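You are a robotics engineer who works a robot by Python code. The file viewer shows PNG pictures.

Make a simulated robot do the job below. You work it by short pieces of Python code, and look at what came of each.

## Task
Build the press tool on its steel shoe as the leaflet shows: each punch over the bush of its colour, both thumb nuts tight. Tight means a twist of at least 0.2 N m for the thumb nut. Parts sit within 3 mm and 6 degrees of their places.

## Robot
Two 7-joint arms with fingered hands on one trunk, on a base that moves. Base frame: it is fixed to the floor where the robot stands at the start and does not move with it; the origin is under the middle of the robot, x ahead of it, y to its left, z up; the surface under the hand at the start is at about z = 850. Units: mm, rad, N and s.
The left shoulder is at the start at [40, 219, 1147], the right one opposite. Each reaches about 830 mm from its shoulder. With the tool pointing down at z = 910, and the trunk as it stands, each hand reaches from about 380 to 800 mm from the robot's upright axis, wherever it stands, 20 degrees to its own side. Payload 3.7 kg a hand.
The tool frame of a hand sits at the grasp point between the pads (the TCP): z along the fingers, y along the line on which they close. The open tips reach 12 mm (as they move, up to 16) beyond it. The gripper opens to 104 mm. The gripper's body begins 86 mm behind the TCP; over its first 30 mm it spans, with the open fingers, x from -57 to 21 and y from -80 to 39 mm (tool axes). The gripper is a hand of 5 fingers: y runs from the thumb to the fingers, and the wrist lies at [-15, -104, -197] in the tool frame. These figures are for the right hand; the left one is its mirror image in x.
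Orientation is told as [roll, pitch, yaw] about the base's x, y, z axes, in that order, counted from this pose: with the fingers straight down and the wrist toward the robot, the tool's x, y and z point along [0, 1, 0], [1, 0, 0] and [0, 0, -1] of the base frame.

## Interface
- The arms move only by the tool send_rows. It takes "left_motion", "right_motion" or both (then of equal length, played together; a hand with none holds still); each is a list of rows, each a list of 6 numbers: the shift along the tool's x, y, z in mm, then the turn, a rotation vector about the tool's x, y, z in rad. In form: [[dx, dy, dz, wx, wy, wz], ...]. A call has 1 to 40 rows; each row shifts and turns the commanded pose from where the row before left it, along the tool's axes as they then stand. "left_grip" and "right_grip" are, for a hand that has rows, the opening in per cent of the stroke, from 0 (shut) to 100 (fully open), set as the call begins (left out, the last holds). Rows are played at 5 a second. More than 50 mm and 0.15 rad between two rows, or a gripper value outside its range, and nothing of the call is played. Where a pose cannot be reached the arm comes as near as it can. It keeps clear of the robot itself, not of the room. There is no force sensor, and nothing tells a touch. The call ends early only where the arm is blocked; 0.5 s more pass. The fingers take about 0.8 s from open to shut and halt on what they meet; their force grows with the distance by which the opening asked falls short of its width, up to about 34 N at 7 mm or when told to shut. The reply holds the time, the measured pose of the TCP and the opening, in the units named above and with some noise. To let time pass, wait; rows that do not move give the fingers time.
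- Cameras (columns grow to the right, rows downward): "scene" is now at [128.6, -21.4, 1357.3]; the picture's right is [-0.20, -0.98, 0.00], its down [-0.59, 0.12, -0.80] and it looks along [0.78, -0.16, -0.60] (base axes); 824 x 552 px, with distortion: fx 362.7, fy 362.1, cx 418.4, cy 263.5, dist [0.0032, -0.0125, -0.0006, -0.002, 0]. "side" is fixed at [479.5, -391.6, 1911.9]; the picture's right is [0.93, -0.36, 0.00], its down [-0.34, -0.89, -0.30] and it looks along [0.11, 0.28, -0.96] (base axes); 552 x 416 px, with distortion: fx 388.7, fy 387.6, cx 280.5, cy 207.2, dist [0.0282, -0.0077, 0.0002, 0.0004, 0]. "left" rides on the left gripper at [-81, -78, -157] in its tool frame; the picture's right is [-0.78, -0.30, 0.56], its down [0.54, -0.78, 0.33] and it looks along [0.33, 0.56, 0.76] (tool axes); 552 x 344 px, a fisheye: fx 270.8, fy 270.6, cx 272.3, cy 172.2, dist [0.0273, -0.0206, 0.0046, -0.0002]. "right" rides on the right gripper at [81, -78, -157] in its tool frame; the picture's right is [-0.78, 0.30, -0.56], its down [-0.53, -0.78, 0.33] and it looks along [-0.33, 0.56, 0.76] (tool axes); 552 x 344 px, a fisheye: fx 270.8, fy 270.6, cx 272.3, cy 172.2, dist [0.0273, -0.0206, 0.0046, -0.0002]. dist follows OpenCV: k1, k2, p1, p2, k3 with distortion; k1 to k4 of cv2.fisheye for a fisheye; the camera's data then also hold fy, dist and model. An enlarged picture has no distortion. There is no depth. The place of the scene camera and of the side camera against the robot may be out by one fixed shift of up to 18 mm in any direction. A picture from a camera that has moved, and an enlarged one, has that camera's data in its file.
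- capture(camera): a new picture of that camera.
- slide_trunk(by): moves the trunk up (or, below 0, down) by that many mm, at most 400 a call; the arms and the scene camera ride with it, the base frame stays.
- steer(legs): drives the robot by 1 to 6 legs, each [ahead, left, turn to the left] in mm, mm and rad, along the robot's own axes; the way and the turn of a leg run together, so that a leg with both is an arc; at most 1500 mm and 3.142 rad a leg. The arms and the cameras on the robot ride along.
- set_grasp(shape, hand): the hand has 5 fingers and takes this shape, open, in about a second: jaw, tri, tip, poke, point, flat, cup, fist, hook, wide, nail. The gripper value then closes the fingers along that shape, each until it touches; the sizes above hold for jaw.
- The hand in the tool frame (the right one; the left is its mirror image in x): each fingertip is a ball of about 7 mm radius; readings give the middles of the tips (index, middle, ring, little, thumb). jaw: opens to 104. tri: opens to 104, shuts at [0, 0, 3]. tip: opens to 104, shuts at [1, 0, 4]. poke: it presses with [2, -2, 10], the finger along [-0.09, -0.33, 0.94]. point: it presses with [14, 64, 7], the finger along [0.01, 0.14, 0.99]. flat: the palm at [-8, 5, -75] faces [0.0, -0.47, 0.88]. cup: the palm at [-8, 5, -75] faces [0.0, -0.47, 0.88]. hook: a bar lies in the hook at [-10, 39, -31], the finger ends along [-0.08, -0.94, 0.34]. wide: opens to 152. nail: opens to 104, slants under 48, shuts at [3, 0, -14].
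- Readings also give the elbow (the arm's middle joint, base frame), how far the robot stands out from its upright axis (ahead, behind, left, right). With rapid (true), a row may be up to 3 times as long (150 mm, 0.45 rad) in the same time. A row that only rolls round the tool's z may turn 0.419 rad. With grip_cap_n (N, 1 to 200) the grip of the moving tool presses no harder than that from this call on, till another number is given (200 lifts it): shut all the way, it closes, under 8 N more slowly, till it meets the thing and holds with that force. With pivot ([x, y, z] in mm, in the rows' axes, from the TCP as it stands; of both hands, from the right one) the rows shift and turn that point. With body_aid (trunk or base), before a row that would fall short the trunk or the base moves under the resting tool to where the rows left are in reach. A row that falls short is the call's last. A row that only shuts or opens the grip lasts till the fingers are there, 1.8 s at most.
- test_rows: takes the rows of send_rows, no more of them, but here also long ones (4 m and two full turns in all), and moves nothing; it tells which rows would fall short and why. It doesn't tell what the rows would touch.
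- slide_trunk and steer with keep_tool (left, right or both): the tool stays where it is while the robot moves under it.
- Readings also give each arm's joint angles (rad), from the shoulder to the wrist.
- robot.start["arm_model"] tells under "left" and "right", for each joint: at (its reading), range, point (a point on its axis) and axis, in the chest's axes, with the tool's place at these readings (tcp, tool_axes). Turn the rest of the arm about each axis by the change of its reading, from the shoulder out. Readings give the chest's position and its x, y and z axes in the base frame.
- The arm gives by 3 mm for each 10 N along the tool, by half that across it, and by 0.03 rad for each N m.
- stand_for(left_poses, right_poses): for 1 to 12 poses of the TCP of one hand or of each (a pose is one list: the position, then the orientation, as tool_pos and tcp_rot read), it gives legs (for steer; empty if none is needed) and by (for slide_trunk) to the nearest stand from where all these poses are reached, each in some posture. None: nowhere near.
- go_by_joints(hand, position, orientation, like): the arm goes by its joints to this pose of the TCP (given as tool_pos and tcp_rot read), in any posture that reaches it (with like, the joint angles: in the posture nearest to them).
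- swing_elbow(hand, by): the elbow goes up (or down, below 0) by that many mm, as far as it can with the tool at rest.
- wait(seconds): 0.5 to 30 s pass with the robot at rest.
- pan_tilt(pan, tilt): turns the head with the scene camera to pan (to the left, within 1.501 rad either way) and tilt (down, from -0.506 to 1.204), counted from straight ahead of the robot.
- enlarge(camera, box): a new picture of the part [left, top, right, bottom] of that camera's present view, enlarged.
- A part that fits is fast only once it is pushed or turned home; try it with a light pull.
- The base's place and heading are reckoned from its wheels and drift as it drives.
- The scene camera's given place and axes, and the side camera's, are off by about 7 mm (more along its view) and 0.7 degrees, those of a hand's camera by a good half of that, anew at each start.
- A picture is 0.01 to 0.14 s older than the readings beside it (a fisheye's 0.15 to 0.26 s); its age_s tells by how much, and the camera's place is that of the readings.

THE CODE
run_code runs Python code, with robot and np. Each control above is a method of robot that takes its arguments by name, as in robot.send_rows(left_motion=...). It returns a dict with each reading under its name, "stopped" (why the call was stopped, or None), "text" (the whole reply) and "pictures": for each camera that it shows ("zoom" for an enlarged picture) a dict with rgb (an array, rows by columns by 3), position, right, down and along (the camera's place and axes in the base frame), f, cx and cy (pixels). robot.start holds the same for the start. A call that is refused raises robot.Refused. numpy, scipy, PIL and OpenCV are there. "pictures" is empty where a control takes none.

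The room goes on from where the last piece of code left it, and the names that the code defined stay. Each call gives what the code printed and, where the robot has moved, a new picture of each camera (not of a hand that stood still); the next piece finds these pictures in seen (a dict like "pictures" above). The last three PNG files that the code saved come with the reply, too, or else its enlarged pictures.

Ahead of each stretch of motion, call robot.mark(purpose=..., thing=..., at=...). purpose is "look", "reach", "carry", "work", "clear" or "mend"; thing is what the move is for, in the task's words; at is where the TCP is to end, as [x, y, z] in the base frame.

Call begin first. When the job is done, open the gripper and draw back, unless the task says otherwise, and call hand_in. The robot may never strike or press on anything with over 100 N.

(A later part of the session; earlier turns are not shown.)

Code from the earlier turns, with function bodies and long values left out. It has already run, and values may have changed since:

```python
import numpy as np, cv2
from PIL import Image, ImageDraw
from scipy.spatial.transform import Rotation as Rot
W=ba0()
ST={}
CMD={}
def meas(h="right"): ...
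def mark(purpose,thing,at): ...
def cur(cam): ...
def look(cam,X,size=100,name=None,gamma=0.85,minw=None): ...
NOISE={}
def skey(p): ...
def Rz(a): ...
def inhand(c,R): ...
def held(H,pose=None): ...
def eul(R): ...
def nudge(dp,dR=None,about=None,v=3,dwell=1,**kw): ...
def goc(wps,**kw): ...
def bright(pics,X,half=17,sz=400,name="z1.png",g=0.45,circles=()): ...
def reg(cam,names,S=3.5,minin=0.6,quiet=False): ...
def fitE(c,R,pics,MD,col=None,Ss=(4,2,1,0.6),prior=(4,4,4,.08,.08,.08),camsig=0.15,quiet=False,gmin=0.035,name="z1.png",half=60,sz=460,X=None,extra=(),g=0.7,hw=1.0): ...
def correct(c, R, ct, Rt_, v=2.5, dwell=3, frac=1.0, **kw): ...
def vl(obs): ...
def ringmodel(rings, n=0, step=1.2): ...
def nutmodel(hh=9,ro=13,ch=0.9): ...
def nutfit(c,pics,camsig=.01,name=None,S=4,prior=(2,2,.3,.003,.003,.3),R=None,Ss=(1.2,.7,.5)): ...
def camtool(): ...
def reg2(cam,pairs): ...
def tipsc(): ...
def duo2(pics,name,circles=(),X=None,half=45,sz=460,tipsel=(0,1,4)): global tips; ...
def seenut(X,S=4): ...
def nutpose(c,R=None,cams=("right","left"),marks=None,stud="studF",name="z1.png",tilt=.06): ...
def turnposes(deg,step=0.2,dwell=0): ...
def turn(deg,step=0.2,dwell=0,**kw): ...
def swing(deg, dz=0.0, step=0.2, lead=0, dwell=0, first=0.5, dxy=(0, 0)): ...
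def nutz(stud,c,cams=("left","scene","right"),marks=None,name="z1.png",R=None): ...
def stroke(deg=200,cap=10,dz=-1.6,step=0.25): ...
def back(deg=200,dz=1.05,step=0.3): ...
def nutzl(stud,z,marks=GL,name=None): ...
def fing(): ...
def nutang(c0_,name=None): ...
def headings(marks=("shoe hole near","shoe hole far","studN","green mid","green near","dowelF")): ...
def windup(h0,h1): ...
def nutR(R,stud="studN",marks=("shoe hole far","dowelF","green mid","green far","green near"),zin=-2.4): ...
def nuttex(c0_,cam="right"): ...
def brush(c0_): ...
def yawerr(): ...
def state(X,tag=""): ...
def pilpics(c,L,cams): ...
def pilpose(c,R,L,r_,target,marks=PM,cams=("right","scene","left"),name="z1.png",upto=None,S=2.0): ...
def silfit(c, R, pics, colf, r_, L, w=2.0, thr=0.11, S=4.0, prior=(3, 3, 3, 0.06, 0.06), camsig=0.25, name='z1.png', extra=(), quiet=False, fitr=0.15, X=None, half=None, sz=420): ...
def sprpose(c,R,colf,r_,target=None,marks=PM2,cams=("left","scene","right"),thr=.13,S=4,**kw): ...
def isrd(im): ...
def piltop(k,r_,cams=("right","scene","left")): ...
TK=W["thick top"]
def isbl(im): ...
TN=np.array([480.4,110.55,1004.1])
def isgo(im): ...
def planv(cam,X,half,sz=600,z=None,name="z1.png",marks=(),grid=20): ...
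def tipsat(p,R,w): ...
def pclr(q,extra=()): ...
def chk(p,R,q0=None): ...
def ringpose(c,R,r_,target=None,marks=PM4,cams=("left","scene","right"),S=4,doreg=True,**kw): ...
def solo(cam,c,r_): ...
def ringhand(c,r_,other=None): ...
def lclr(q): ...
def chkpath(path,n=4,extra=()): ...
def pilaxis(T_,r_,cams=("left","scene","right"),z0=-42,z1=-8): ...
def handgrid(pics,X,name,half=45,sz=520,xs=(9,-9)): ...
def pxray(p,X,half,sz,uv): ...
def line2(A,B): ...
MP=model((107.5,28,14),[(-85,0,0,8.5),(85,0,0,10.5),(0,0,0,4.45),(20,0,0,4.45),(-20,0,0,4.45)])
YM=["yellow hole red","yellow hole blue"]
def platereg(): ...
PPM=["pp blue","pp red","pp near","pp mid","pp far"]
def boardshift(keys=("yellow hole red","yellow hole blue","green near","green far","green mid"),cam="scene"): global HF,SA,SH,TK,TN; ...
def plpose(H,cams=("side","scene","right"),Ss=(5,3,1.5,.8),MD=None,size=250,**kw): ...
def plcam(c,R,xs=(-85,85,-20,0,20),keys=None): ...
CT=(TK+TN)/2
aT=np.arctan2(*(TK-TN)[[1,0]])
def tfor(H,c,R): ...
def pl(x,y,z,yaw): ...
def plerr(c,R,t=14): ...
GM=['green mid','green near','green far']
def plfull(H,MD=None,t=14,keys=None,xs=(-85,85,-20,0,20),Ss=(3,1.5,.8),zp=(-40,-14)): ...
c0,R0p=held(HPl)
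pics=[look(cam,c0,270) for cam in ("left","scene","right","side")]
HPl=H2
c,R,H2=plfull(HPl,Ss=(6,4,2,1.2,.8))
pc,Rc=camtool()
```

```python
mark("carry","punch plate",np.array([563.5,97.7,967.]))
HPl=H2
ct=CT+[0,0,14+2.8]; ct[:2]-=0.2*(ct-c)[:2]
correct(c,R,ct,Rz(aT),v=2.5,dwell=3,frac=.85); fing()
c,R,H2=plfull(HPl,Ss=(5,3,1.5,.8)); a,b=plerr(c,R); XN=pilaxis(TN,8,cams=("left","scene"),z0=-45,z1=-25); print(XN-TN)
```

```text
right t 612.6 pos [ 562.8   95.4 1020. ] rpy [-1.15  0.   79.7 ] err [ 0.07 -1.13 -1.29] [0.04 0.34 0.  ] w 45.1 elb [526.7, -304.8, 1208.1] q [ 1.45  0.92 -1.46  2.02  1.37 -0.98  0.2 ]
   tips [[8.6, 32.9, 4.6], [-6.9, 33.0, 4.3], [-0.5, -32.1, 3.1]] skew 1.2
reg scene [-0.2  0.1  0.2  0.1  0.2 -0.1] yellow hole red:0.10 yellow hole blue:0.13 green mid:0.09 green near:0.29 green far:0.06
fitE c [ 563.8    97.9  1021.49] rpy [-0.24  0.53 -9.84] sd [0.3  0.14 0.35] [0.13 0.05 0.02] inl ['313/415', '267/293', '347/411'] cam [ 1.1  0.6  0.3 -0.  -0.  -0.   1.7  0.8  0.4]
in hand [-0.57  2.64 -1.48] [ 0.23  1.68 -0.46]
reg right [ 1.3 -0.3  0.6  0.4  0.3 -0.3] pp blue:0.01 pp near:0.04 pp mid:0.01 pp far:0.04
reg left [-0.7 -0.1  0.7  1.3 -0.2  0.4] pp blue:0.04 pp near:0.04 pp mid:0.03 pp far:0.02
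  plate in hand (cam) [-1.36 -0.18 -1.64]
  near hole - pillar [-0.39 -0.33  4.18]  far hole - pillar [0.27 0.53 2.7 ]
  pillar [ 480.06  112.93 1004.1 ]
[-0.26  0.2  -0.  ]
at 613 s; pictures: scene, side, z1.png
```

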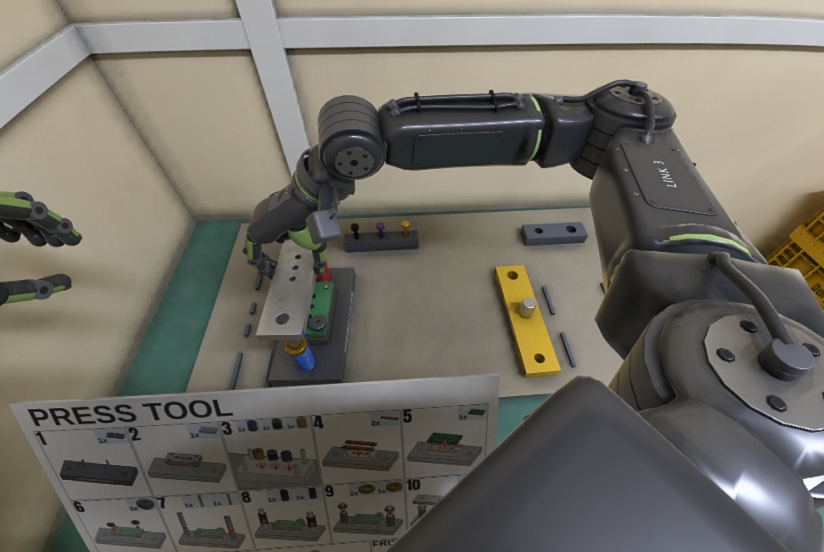

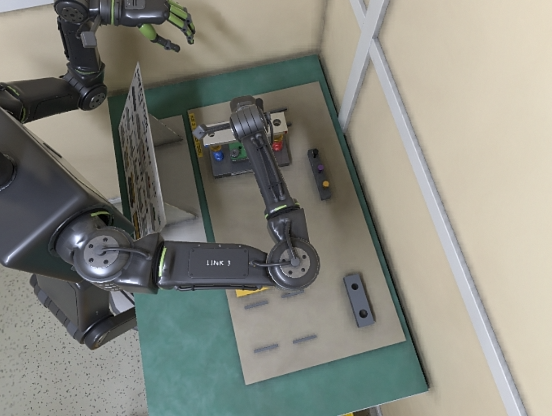

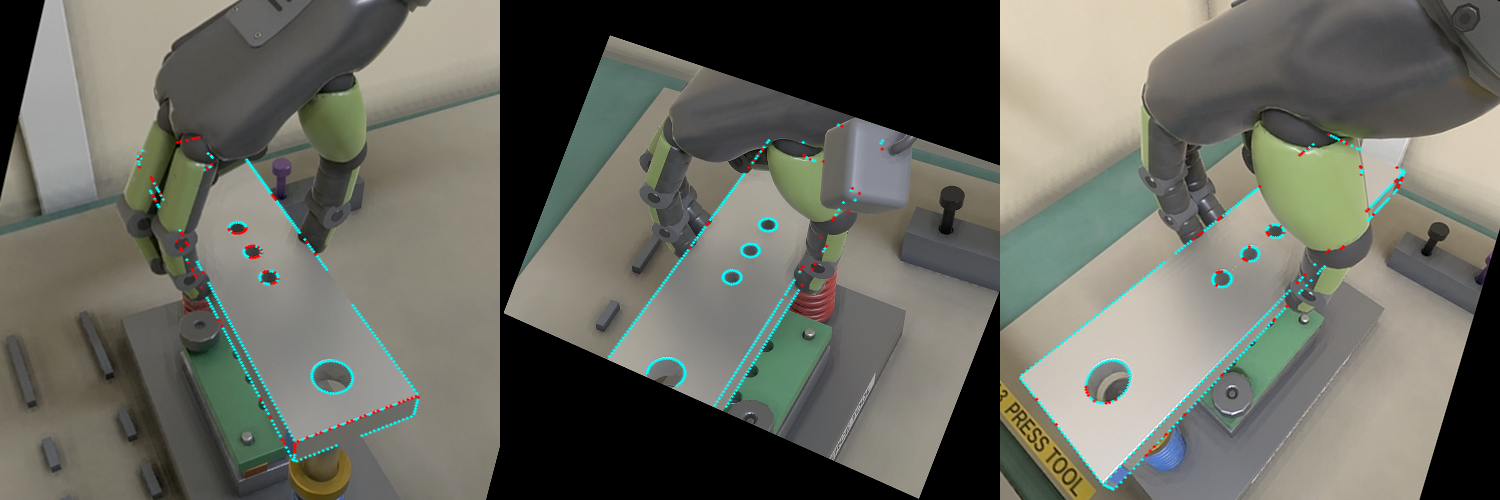

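```python
HPl=H2
nudge([-0.2,0,-11],v=2.5,dwell=2); fing()
c,R,H2=plfull(HPl,Ss=(5,3,1.5,.8)); a,b=plerr(c,R)
```

```text
right t 614.3 pos [ 562.5   95.6 1010.9] rpy [-1.49 -0.06 79.58] err [-0.03 -0.93  0.61] [ 0.04 -0.01 -0.11] w 45.6 elb [527.1, -304.3, 1203.9] q [ 1.43  0.92 -1.47  2.02  1.34 -0.97  0.21]
   tips [[9.4, 32.4, 3.9], [-6.9, 33.0, 4.3], [-0.9, -32.1, 3.3]] skew 1.9
reg scene [-0.  -0.1  0.4  0.1  0.2  0.8] yellow hole red:0.05 yellow hole blue:0.05
fitE c [ 564.6    96.23 1010.53] rpy [-0.08  4.59 -8.71] sd [0.29 0.14 0.35] [0.12 0.05 0.02] inl ['311/426', '282/322', '320/394'] cam [ 1.4  0.6  0.5 -0.  -0.  -0.   0.8  0.1  0.3]
in hand [-1.94  0.99  0.42] [ 0.1   6.08 -1.71]
reg right [ 0.6 -0.1 -0.2  0.5 -0.1 -0.2] pp near:0.07 pp mid:0.08 pp blue:0.04 pp far:0.12
reg left [-0.7  0.2  0.8  3.4  0.1  0.6] pp blue:0.21 pp near:0.15 pp mid:0.29 pp far:0.37
  plate in hand (cam) [-1.7  -0.96 -1.2 ]
  near hole - pillar [-0.57 -3.53 -0.72]  far hole - pillar [  0.1    0.74 -14.23]
at 614 s; pictures: scene, right, side, z1.png
```

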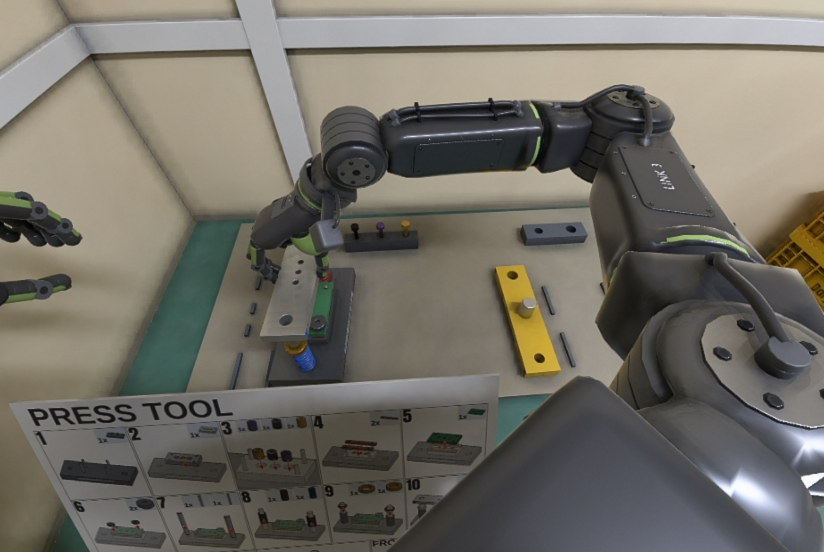

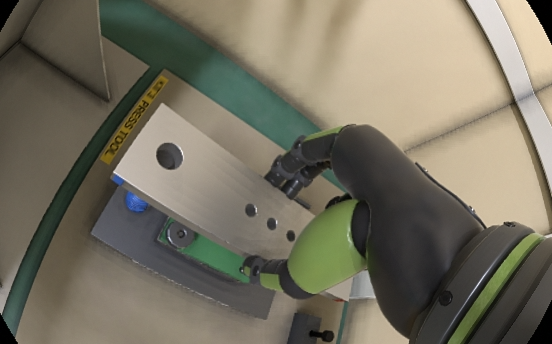

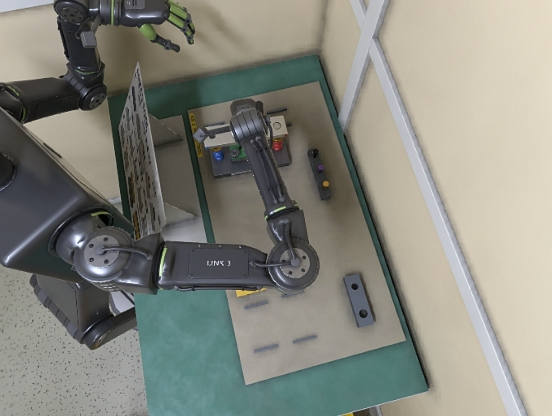

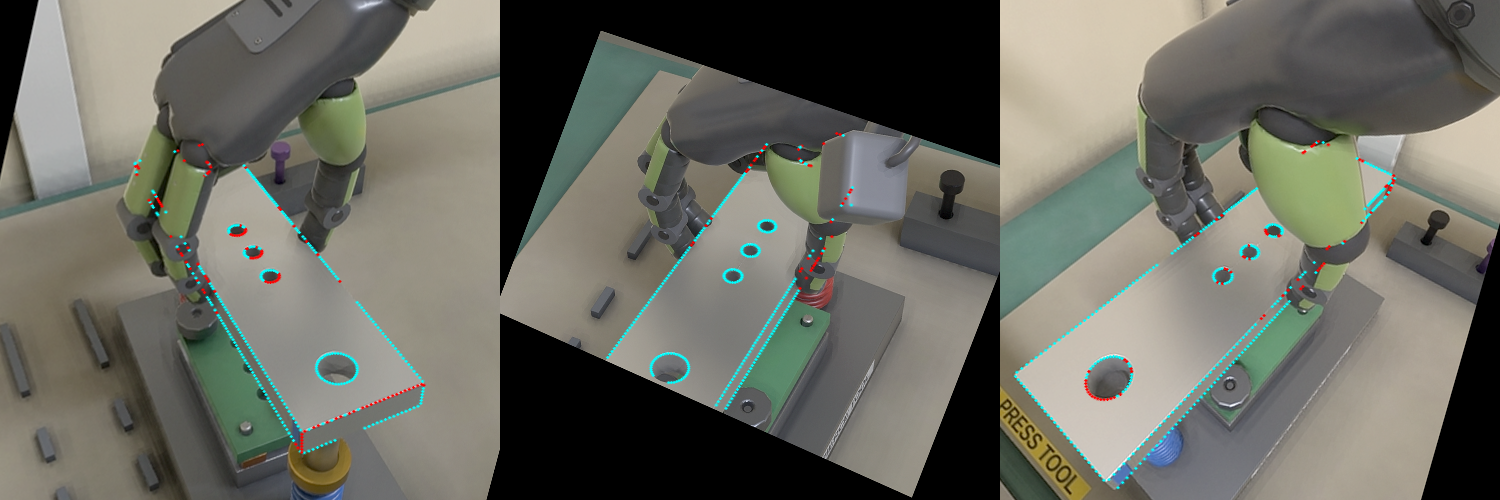

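```python
XN=pilaxis(TN,8,cams=("left","scene"),z0=-47,z1=-28); print(XN-TN)
pc,Rc=camtool()
for t_ in np.array(ST["right_fingertips"])[[0,1,4]]: print("tip in plate frame",R.T@(pc+Rc@t_-c))
Xh=c+R@[-85,0,-7]
bright([look(cam,Xh,70) for cam in ("left","scene","right","side")],Xh,half=22,sz=380,g=.7,circles=[(TN,6.45),(c+R@[-85,0,-14],8.5,R)])
```

```text
pillar [ 479.98  112.97 1004.1 ]
[-0.34  0.24  0.  ]
tip in plate frame [-9.52 33.68 -6.07]
tip in plate frame [ 6.74 33.8  -4.75]
tip in plate frame [ -1.23 -31.1   -4.71]
at 614 s; pictures: z1.png
```

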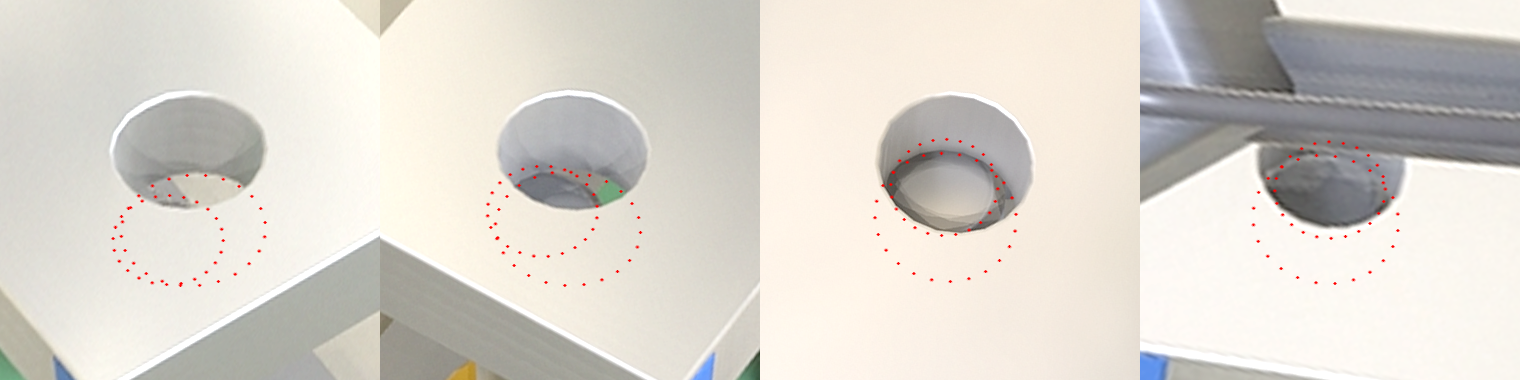

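```python
mark("mend","punch plate",meas()[0]+[0,1.6,4.5])
HPl=H2; p0,R0_=CMD["right"]; pm=meas()[0]
A_=c+R@[-85,0,-14]; B_=c+R@[85,0,-7]
d1=Rot.from_rotvec(R[:,1]*np.radians(-2.2)).as_matrix(); m1=A_+d1@(pm-A_)+[0,0,1.5]
d2=Rz(np.radians(-1.15)); m2=B_+d2@(m1-B_)+[0.2,-0.1,0]
goc([(p0+m1-pm,d1@R0_),(p0+m2-pm,d2@d1@R0_)],v=1.5,w=.014,rnd=.5,ramp=1,dwell=3); fing()
c,R,H2=plfull(HPl,Ss=(5,3,1.5,.8)); a,b=plerr(c,R); XN=pilaxis(TN,8,cams=("left","scene"),z0=-47,z1=-28); print(XN-TN)
```

```text
right t 616.2 pos [ 563.2   97.3 1014.1] rpy [-3.84  0.11 78.67] err [ 0.55 -0.9  -0.9 ] [-0.22 -0.11  0.12] w 46.0 elb [526.5, -298.8, 1205.9] q [ 1.44  0.92 -1.47  2.05  1.28 -0.99  0.26]
   tips [[9.5, 33.1, 3.4], [-8.7, 33.3, 5.4], [-0.2, -31.9, 2.3]] skew 0.5
reg scene [-0.   0.2  0.9  0.2  0.3  0.3] yellow hole red:0.03 yellow hole blue:0.06 green mid:0.03
fitE c [ 564.71   97.88 1014.73] rpy [ -0.5   -2.17 -11.12] sd [0.31 0.14 0.36] [0.13 0.06 0.02] inl ['323/420', '260/300', '311/402'] cam [ 1.1  0.2  0.7 -0.  -0.  -0.   2.   1.1 -0. ]
in hand [-1.4   0.87 -0.53] [ 0.38  1.67 -0.21]
reg right [ 1.3 -0.3  1.3  0.5  0.7 -0.7] pp blue:0.02 pp near:0.02 pp mid:0.03 pp far:0.03
reg left [-0.5 -0.2  0.6  2.   0.2  0.5] pp blue:0.06 pp near:0.06 pp mid:0.04 pp far:0.02
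  plate in hand (cam) [-0.87 -0.19 -0.87]
  near hole - pillar [ 1.54  1.31 -6.58]  far hole - pillar [ 1.41 -1.53 -0.05]
  pillar [ 480.92  113.24 1004.1 ]
[0.61 0.51 0.  ]
at 616 s; pictures: scene, right, side, z1.png
```

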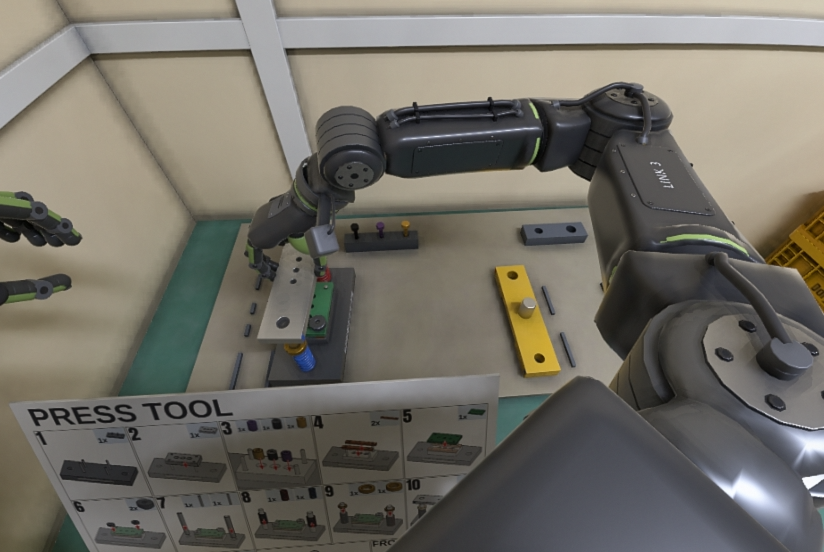

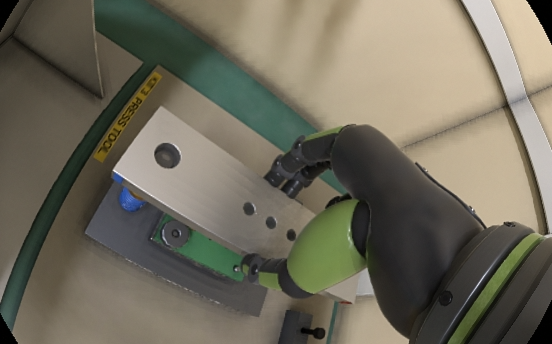

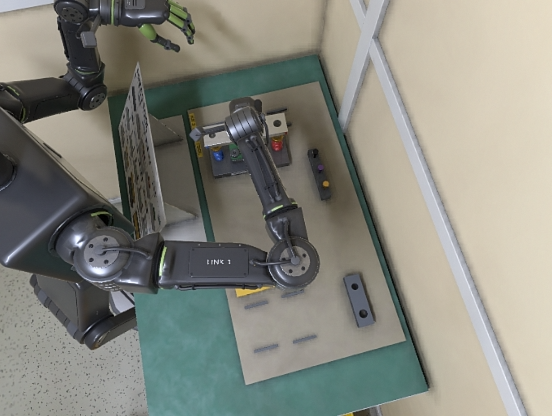

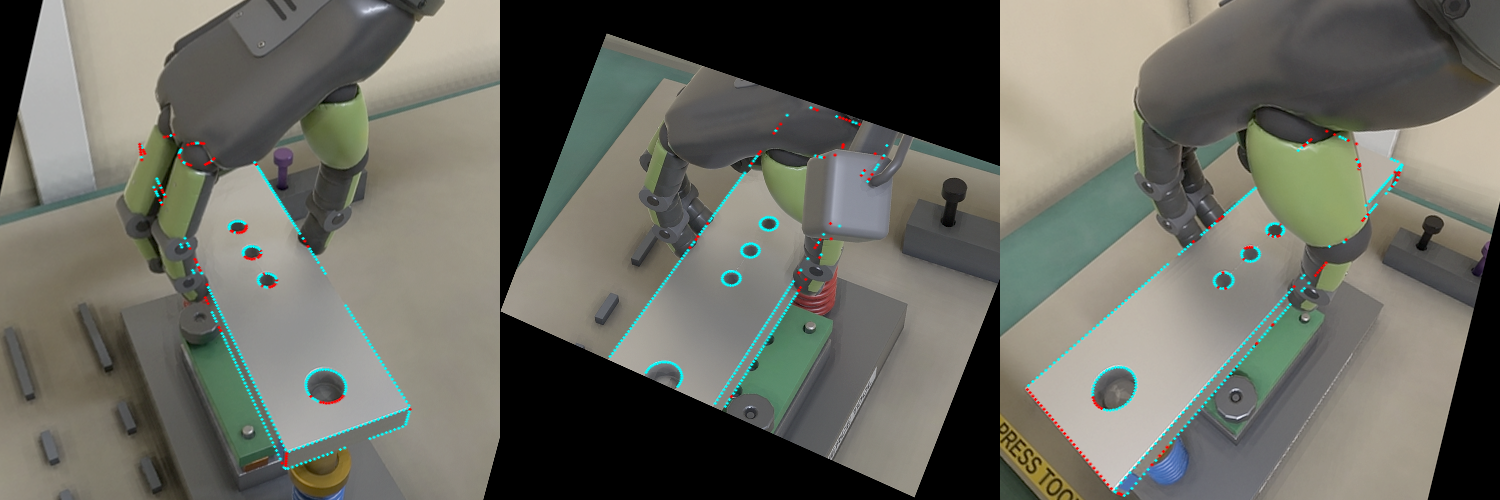

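```python
HPl=H2; p0,R0_=CMD["right"]; pm=meas()[0]
A_=c+R@[-85,0,-14]
d1=Rz(np.radians(0.8)); m1=c+d1@(pm-c)+[-1.1,0.1,0]
d2=Rot.from_rotvec(R[:,1]*np.radians(1.8)).as_matrix(); m2=A_+d2@(m1-A_)
goc([(p0+m1-pm,d1@R0_),(p0+m2-pm,d2@d1@R0_)],v=1.2,w=.009,rnd=.3,ramp=1,dwell=3); fing()
c,R,H2=plfull(HPl,Ss=(5,3,1.5,.8)); a,b=plerr(c,R)
```

```text
right t 618.3 pos [ 561.4   97.7 1012.2] rpy [-1.95 -0.11 79.47] err [-0.62 -0.47 -0.22] [ 0.01 -0.07  0.14] w 46.0 elb [527.4, -299.8, 1205.1] q [ 1.43  0.92 -1.46  2.03  1.32 -0.97  0.22]
   tips [[9.5, 33.1, 3.4], [-7.9, 32.8, 3.9], [-0.8, -31.9, 2.8]] skew 1.4
reg scene [-0.  -0.1  0.4  0.   0.2  0.8] yellow hole red:0.05 yellow hole blue:0.05
fitE c [ 563.26   98.93 1012.88] rpy [-0.38 -3.34 -9.37] sd [0.29 0.14 0.35] [0.13 0.05 0.02] inl ['340/444', '250/280', '329/401'] cam [ 1.4  0.4  0.7 -0.  -0.  -0.   0.7  0.8 -0.4]
in hand [-1.62  1.55 -0.62] [ 0.46 -1.39 -1.16]
reg right [-0.  -0.5  0.6  0.6  0.1 -1. ] pp blue:0.02 pp near:0.02 pp mid:0.05 pp far:0.04
reg left [-1.1 -0.3  0.3  2.1 -0.   0.6] pp near:0.06 pp mid:0.06 pp far:0.08 pp blue:0.06
  plate in hand (cam) [-1.54 -0.22 -1.39]
  near hole - pillar [  0.01  -0.2  -10.15]  far hole - pillar [ 0.63  2.07 -0.15]
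at 618 s; pictures: scene, side, z1.png
```

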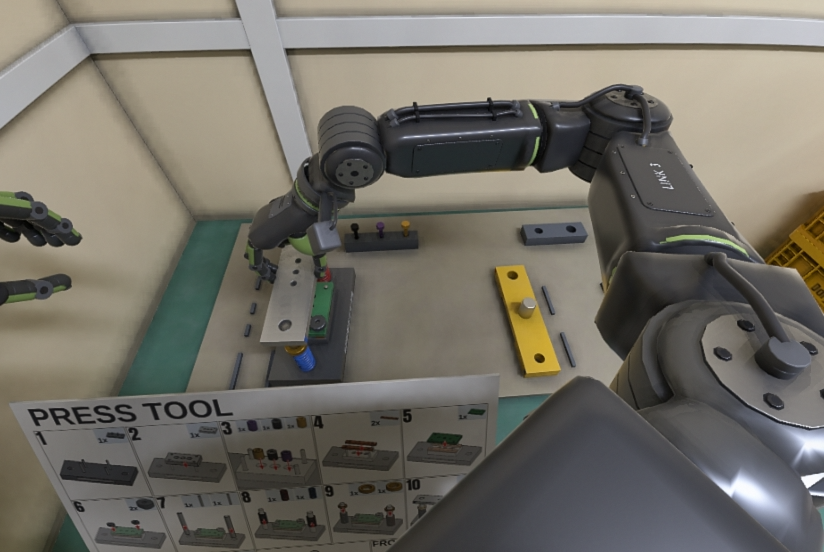

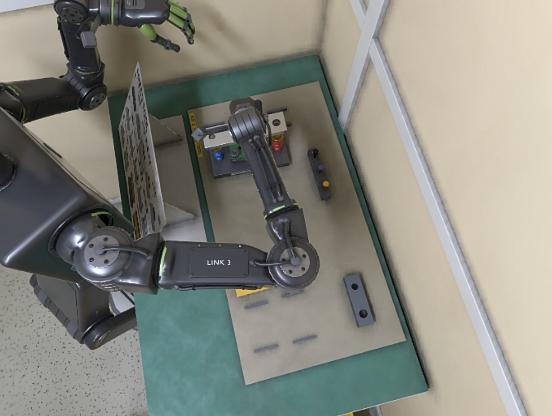

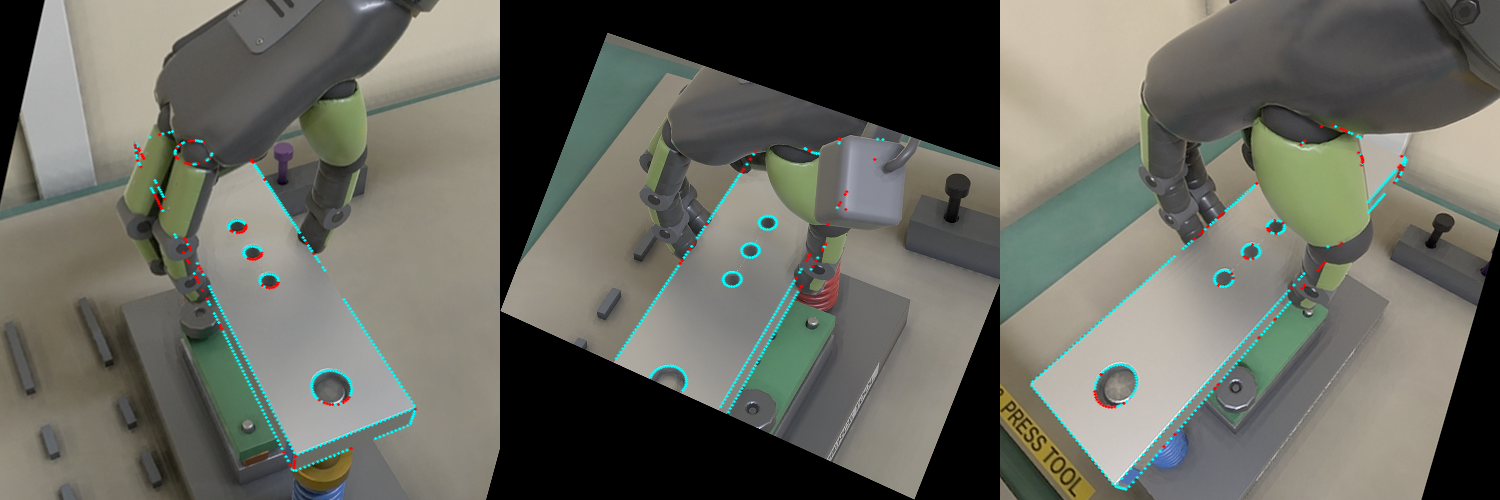

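```python
reg("side",PPM[:2]+["green near"]) 
Xh=c+R@[85,0,-7]
ps_=[look(cam,Xh,70) for cam in ("side","side")]
ims=[]
bright(ps_[:1],Xh,half=20,sz=560,g=.7,circles=[(TK,8.45),(c+R@[85,0,-14],10.5,R),(c+R@[85,0,0],10.5,R)],name="t.png"); ims.append(np.array(Image.open("t.png")))
bright(ps_[:1],Xh,half=20,sz=560,g=.9,name="t.png"); ims.append(np.array(Image.open("t.png")))
Image.fromarray(np.hstack(ims)).save("z1.png")
Xh=TK-[0,0,35]
bright([look(cam,Xh,90) for cam in ("side","left","scene","right")],Xh,half=35,sz=380,g=.7,circles=[(TK-[0,0,z_],10) for z_ in (20,35)]+[(TK-[0,0,49.7],17)],name="z2.png")
```

```text
reg side [ 0.3 -0.5  0.   0.2  0.6  0.1] pp red:0.09 pp blue:0.17 green near:0.33
at 618 s; pictures: t.png, z1.png, z2.png
```

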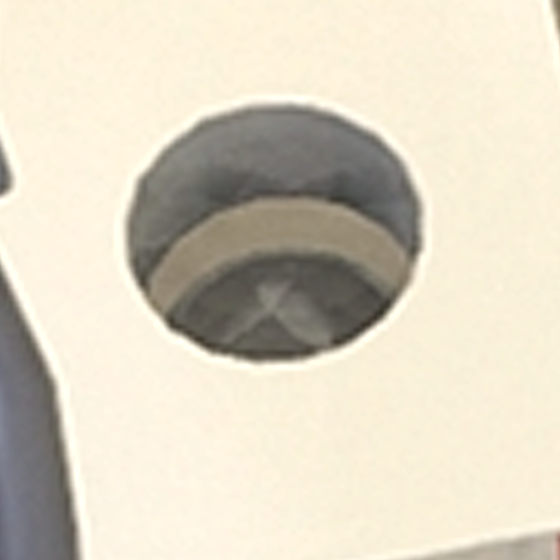

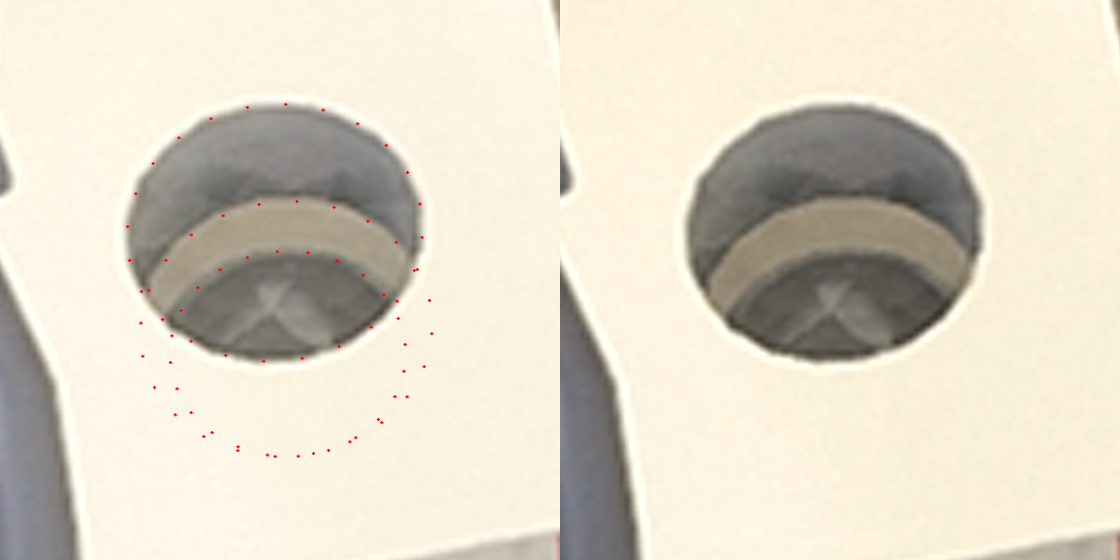

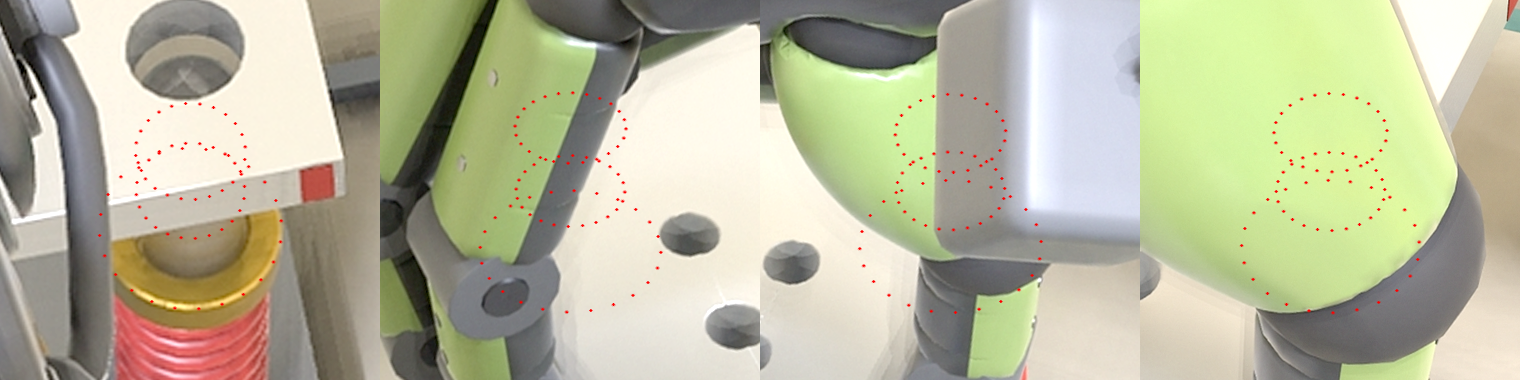

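```python
HPl=H2
nudge([0,0,-0.5],dR=Rz(np.radians(-0.6)),about=c+R@[-85,0,-14],v=.6,dwell=3); fing()
c,R,H2=plfull(HPl,Ss=(6,4,2,1.2,.8)); a,b=plerr(c,R)
```

```text
right t 619.6 pos [ 561.7   97.7 1011.7] rpy [-2.01 -0.11 79.13] err [-0.16  0.38 -0.22] [-0.   -0.12  0.39] w 45.8 elb [526.8, -302.5, 1203.9] q [ 1.43  0.92 -1.47  2.03  1.32 -0.98  0.23]
   tips [[9.5, 33.1, 3.4], [-8.9, 32.7, 3.9], [-0.2, -31.7, 2.6]] skew 0.4
reg scene [-0.  -0.1  0.5  0.1  0.1  0.8] yellow hole red:0.05 yellow hole blue:0.06
fitE c [ 563.38   99.1  1012.89] rpy [-0.29 -3.47 -9.64] sd [0.34 0.15 0.41] [0.14 0.06 0.03] inl ['351/439', '136/277', '332/406'] cam [ 1.3  0.3  0.7 -0.  -0.  -0.   1.2  0.6  0.4]
in hand [-1.42  1.69 -1.14] [ 0.36 -1.47 -1.24]
reg right [ 0.8 -0.4 -0.1  0.5  0.5 -1. ] pp blue:0.01 pp near:0.05 pp mid:0.08 pp far:0.05
reg left [-1.  -0.5  0.2  1.2 -0.3  0.1] pp near:0.08 pp mid:0.05 pp far:0.09 pp blue:0.05
  plate in hand (cam) [-1.12 -0.46 -0.9 ]
  near hole - pillar [  0.24   0.37 -10.34]  far hole - pillar [0.71 1.87 0.07]
at 620 s; pictures: scene, side, z1.png
```

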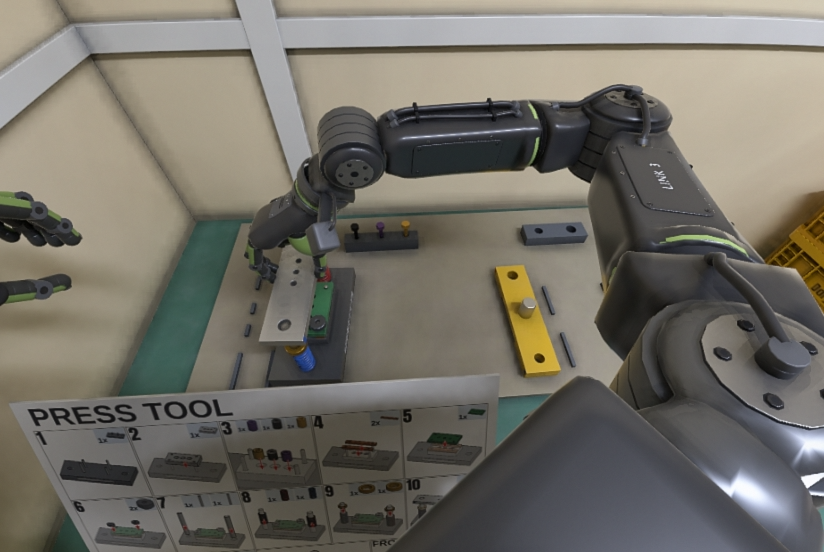

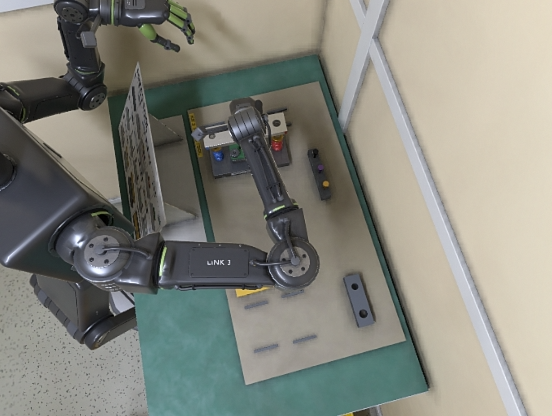

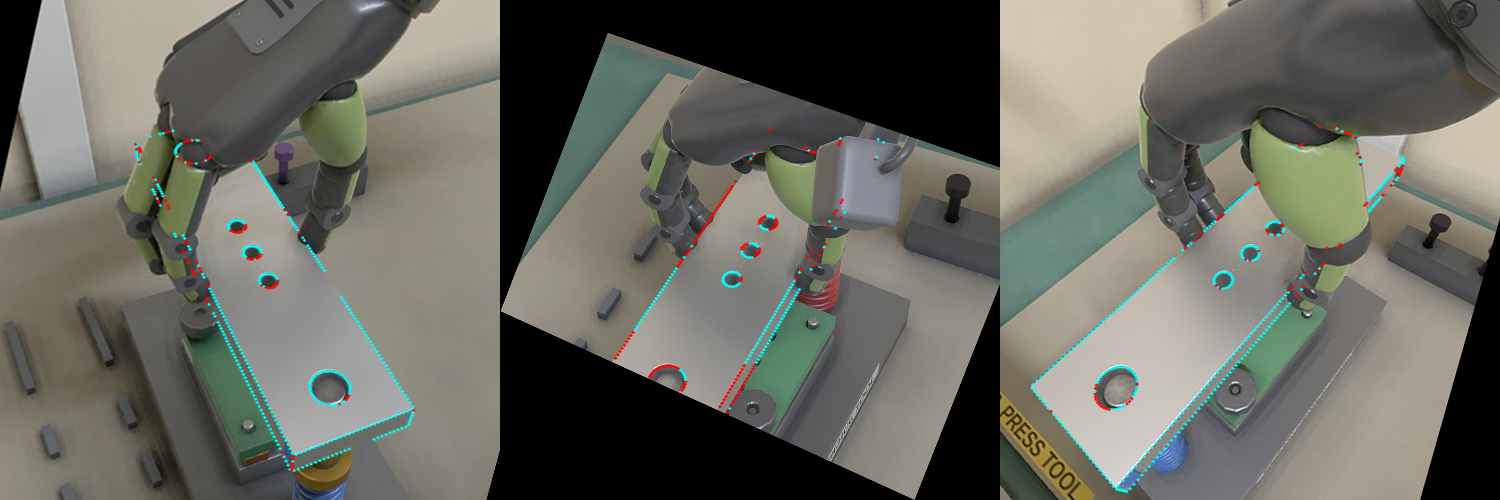

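```python
HPl=H2
nudge([-0.2,-0.3,1.6],dR=Rz(np.radians(-0.65)),about=c+R@[-85,0,-14],v=.8,dwell=3); fing()
c,R,H2=plfull(HPl,Ss=(6,4,2,1.2,.8)); a,b=plerr(c,R)
```

```text
right t 621.3 pos [ 562.3   95.  1013.2] rpy [-1.78 -0.06 78.04] err [ 0.82 -1.1  -0.32] [-0.01  0.11 -0.04] w 45.8 elb [526.6, -301.3, 1203.9] q [ 1.44  0.92 -1.46  2.04  1.31 -0.98  0.26]
   tips [[9.5, 33.1, 3.4], [-8.9, 32.7, 3.9], [-0.2, -31.7, 2.6]] skew 0.4
reg scene [-0.  -0.1  0.5  0.1  0.1  0.7] yellow hole red:0.05 yellow hole blue:0.05
fitE c [ 563.46   96.63 1014.07] rpy [ -0.12  -0.67 -11.08] sd [0.3  0.14 0.35] [0.13 0.06 0.02] inl ['301/416', '258/303', '328/411'] cam [ 1.2  0.3  0.7 -0.  -0.  -0.   1.6  2.   0.4]
in hand [-0.82  1.84 -0.84] [ 0.15  1.11 -0.88]
reg right [ 1.3 -1.4  1.2  1.   0.6 -0.8] pp blue:0.02 pp near:0.01 pp mid:0.04 pp far:0.02
reg left [-0.7 -0.5  0.6  1.2 -0.1  0.2] pp blue:0.02 pp near:0.06 pp mid:0.07 pp far:0.09
  plate in hand (cam) [-1.44 -0.7  -1.17]
  near hole - pillar [-0.11  0.18 -5.02]  far hole - pillar [-0.11 -2.58 -2.94]
at 621 s; pictures: scene, side, z1.png
```

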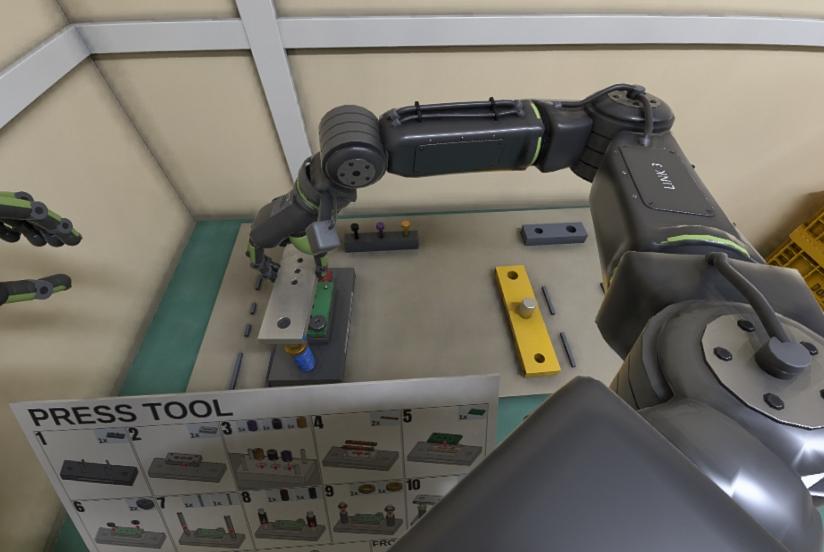

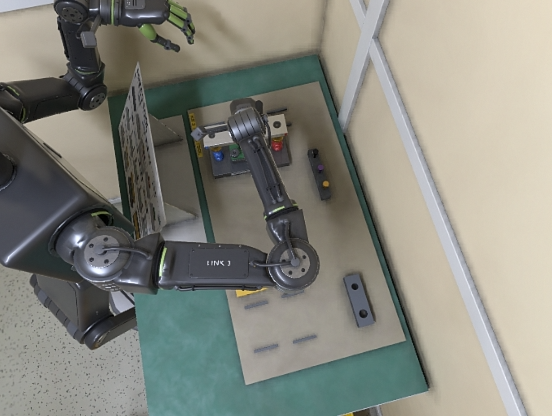

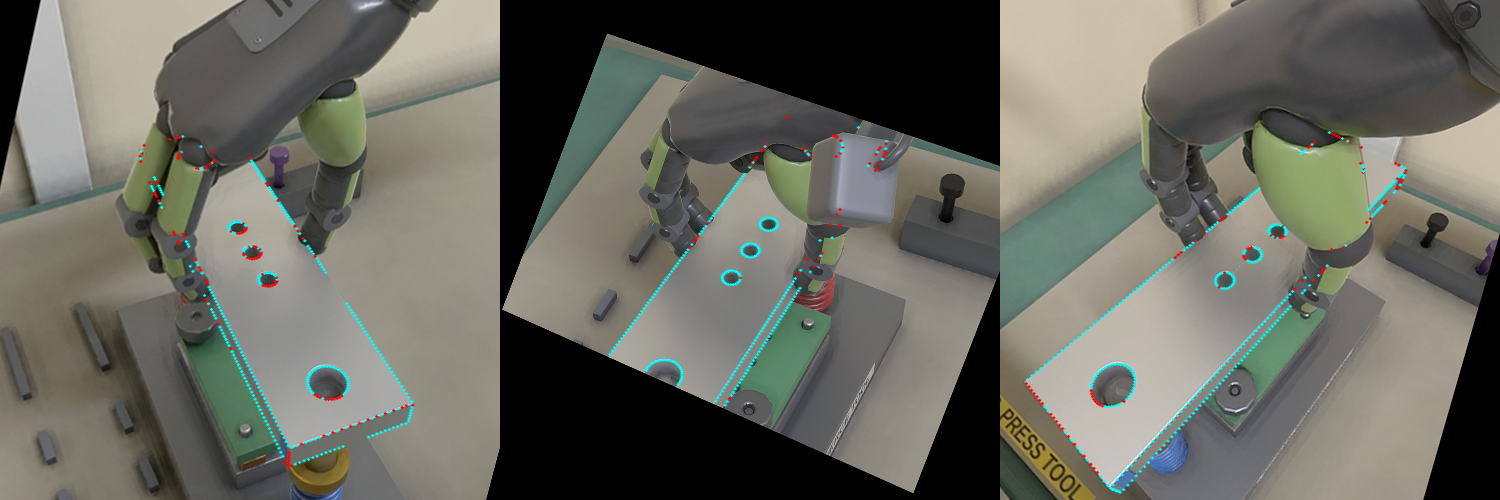

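```python
mark("carry","punch plate",np.array([563.5,97.7,967.]))
HPl=H2; p0,R0_=CMD["right"]; pm=meas()[0]; A_=c+R@[-85,0,-14]
d1=Rot.from_rotvec(R[:,1]*np.radians(0.5)).as_matrix()@Rz(np.radians(0.65)); m1=A_+d1@(pm-A_)+[0,0.2,-7]
goc([(p0+m1-pm,d1@R0_),(p0+m1-pm+[0,0,-9],d1@R0_)],v=2.5,rnd=1,ramp=1,dwell=2); fing()
c,R,H2=plfull(HPl,Ss=(6,4,2,1.2,.8)); a,b=plerr(c,R)
```

```text
right t 623.3 pos [561.1  97.8 997.3] rpy [-1.09  0.06 78.72] err [-0.7   0.59  0.51] [-0.09  0.32 -0.01] w 45.8 elb [523.6, -299.9, 1199.6] q [ 1.44  0.92 -1.51  2.02  1.32 -0.94  0.24]
   tips [[9.5, 33.1, 3.4], [-8.9, 32.7, 3.9], [-0.2, -31.7, 2.6]] skew 0.4
reg scene [0. 0. 0. 0. 0. 0.] yellow hole red:0.10 yellow hole blue:0.23
fitE c [563.26  97.95 997.19] rpy [ -0.12  -0.38 -10.74] sd [0.32 0.14 0.37] [0.13 0.06 0.02] inl ['303/408', '239/289', '339/414'] cam [ 1.3  0.4  0.6 -0.  -0.  -0.   1.2  0.9  0.1]
in hand [-2.08  0.56  0.15] [ 0.05  0.7  -0.54]
reg right [ 0.8 -0.6  0.3  0.5  0.4 -0.3] pp near:0.04 pp mid:0.06 pp far:0.02 pp blue:0.01
reg left [-1.   0.1  0.5  3.2  0.3  0.9] pp near:0.00 pp mid:0.08 pp far:0.05 pp blue:0.08
  plate in hand (cam) [-1.73 -0.3  -1.54]
  near hole - pillar [ -0.48   1.01 -21.48]  far hole - pillar [ -0.28  -0.75 -20.24]
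at 623 s; pictures: scene, right, side, z1.png
```

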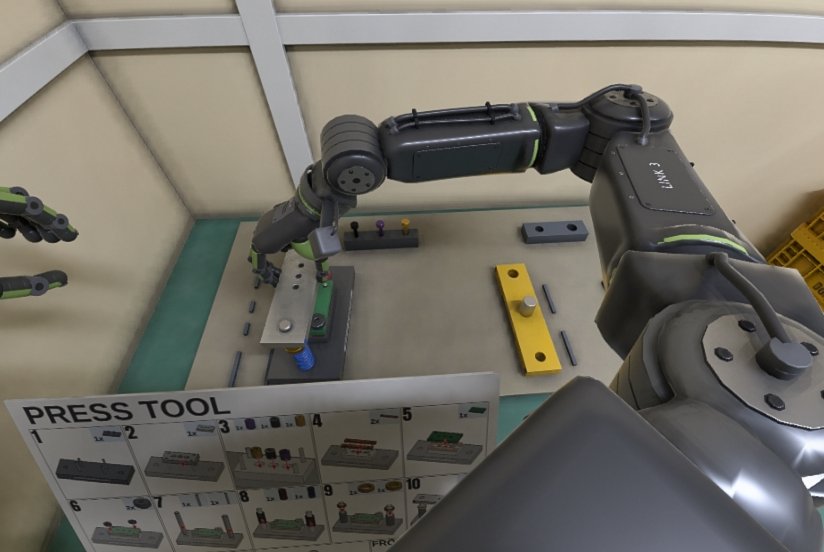

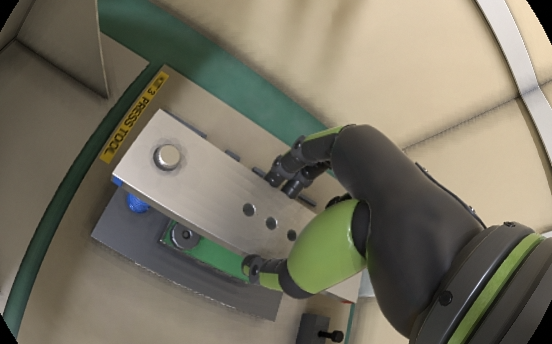

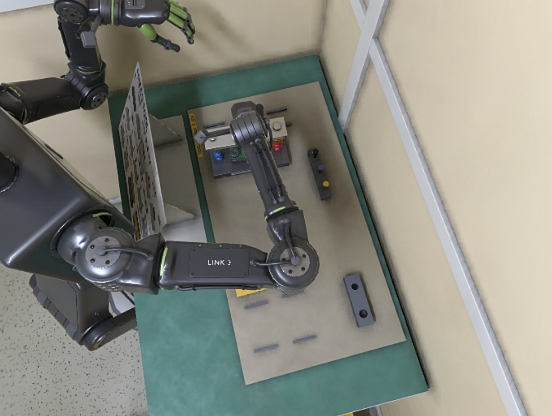

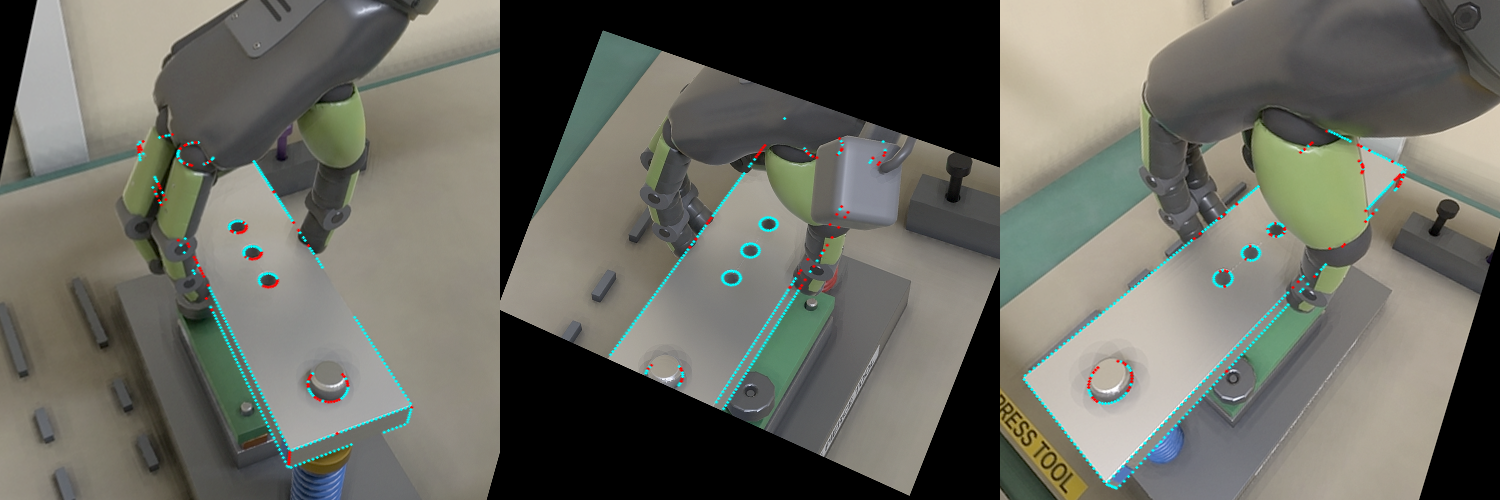

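```python
HPl=H2
nudge([0.3,-0.2,-(c[2]-968.3)],dR=Rz(np.radians(0.35)),about=c,v=4,dwell=3); fing()
c,R,H2=plfull(HPl,Ss=(5,3,1.5,.8)); a,b=plerr(c,R)
Xs=np.array([728.5,-39.5,915.])
bright([look(cam,Xs,150) for cam in ("scene","side","right")],Xs,half=68,sz=520,g=.7,name="z2.png",circles=[(W[k],7.6) for k in("gold punch","purple punch","black punch")])
```

```text
right t 625.9 pos [562.7  97.2 968.8] rpy [-1.49 -0.06 79.3 ] err [0.6  0.21 0.91] [-0.05 -0.1   0.22] w 45.9 elb [525.1, -301.0, 1187.9] q [ 1.38  0.91 -1.53  2.    1.26 -0.89  0.23]
   tips [[9.5, 33.1, 3.4], [-8.9, 32.7, 3.9], [-0.2, -31.7, 2.6]] skew 0.4
reg scene [-0.5  0.3 -0.2 -0.2 -0.  -2.4] yellow hole red:0.28 yellow hole blue:0.22 green mid:1.67 green near:0.20
fitE c [563.86  98.77 969.18] rpy [  0.1   -0.4  -10.27] sd [0.32 0.14 0.4 ] [0.13 0.06 0.02] inl ['293/384', '228/263', '313/383'] cam [ 0.4  0.5  0.2 -0.  -0.   0.   0.8  1.8 -0.7]
in hand [-0.85  1.76 -0.35] [-0.06  1.09 -0.43]
reg right [ 0.  -1.2  1.4  0.9  0.2 -0.9] pp near:0.01 pp mid:0.06 pp far:0.04 pp blue:0.04
reg left [-1.4  0.3 -0.8  2.   0.4  0.9] pp near:0.08 pp mid:0.01 pp far:0.02 pp blue:0.10
  plate in hand (cam) [-1.18 -0.83 -0.92]
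  near hole - pillar [  0.01   1.21 -49.51]  far hole - pillar [  0.46   0.82 -48.23]
Traceback (most recent call last):
  File "code310", line 5, in <module>
    bright([look(cam,Xs,150) for cam in ("scene","side","right")],Xs,half=68,sz=520,g=.7,name="z2.png",circles=[(W[k],7.6) for k in("gold punch","purple punch","black punch")])
    ~~~~~~^^^^^^^^^^^^^^^^^^^^^^^^^^^^^^^^^^^^^^^^^^^^^^^^^^^^^^^^^^^^^^^^^^^^^^^^^^^^^^^^^^^^^^^^^^^^^^^^^^^^^^^^^^^^^^^^^^^^^^^^^^^^^^^^^^^^^^^^^^^^^^^^^^^^^^^^^^^^^^^^^^^^^^
  File "code98", line 12, in bright
    F=facing(p,X); res=2*half/sz; im=rect(p,X,half,res,F)[:sz,:sz].astype(float); im=np.clip(im/np.percentile(im,97),0,1)**g; im=(255*im).astype(np.uint8).copy(); o=cor(p)["position"]
TypeError: 'NoneType' object is not subscriptable
at 626 s; pictures: scene, right, side, z1.png
```

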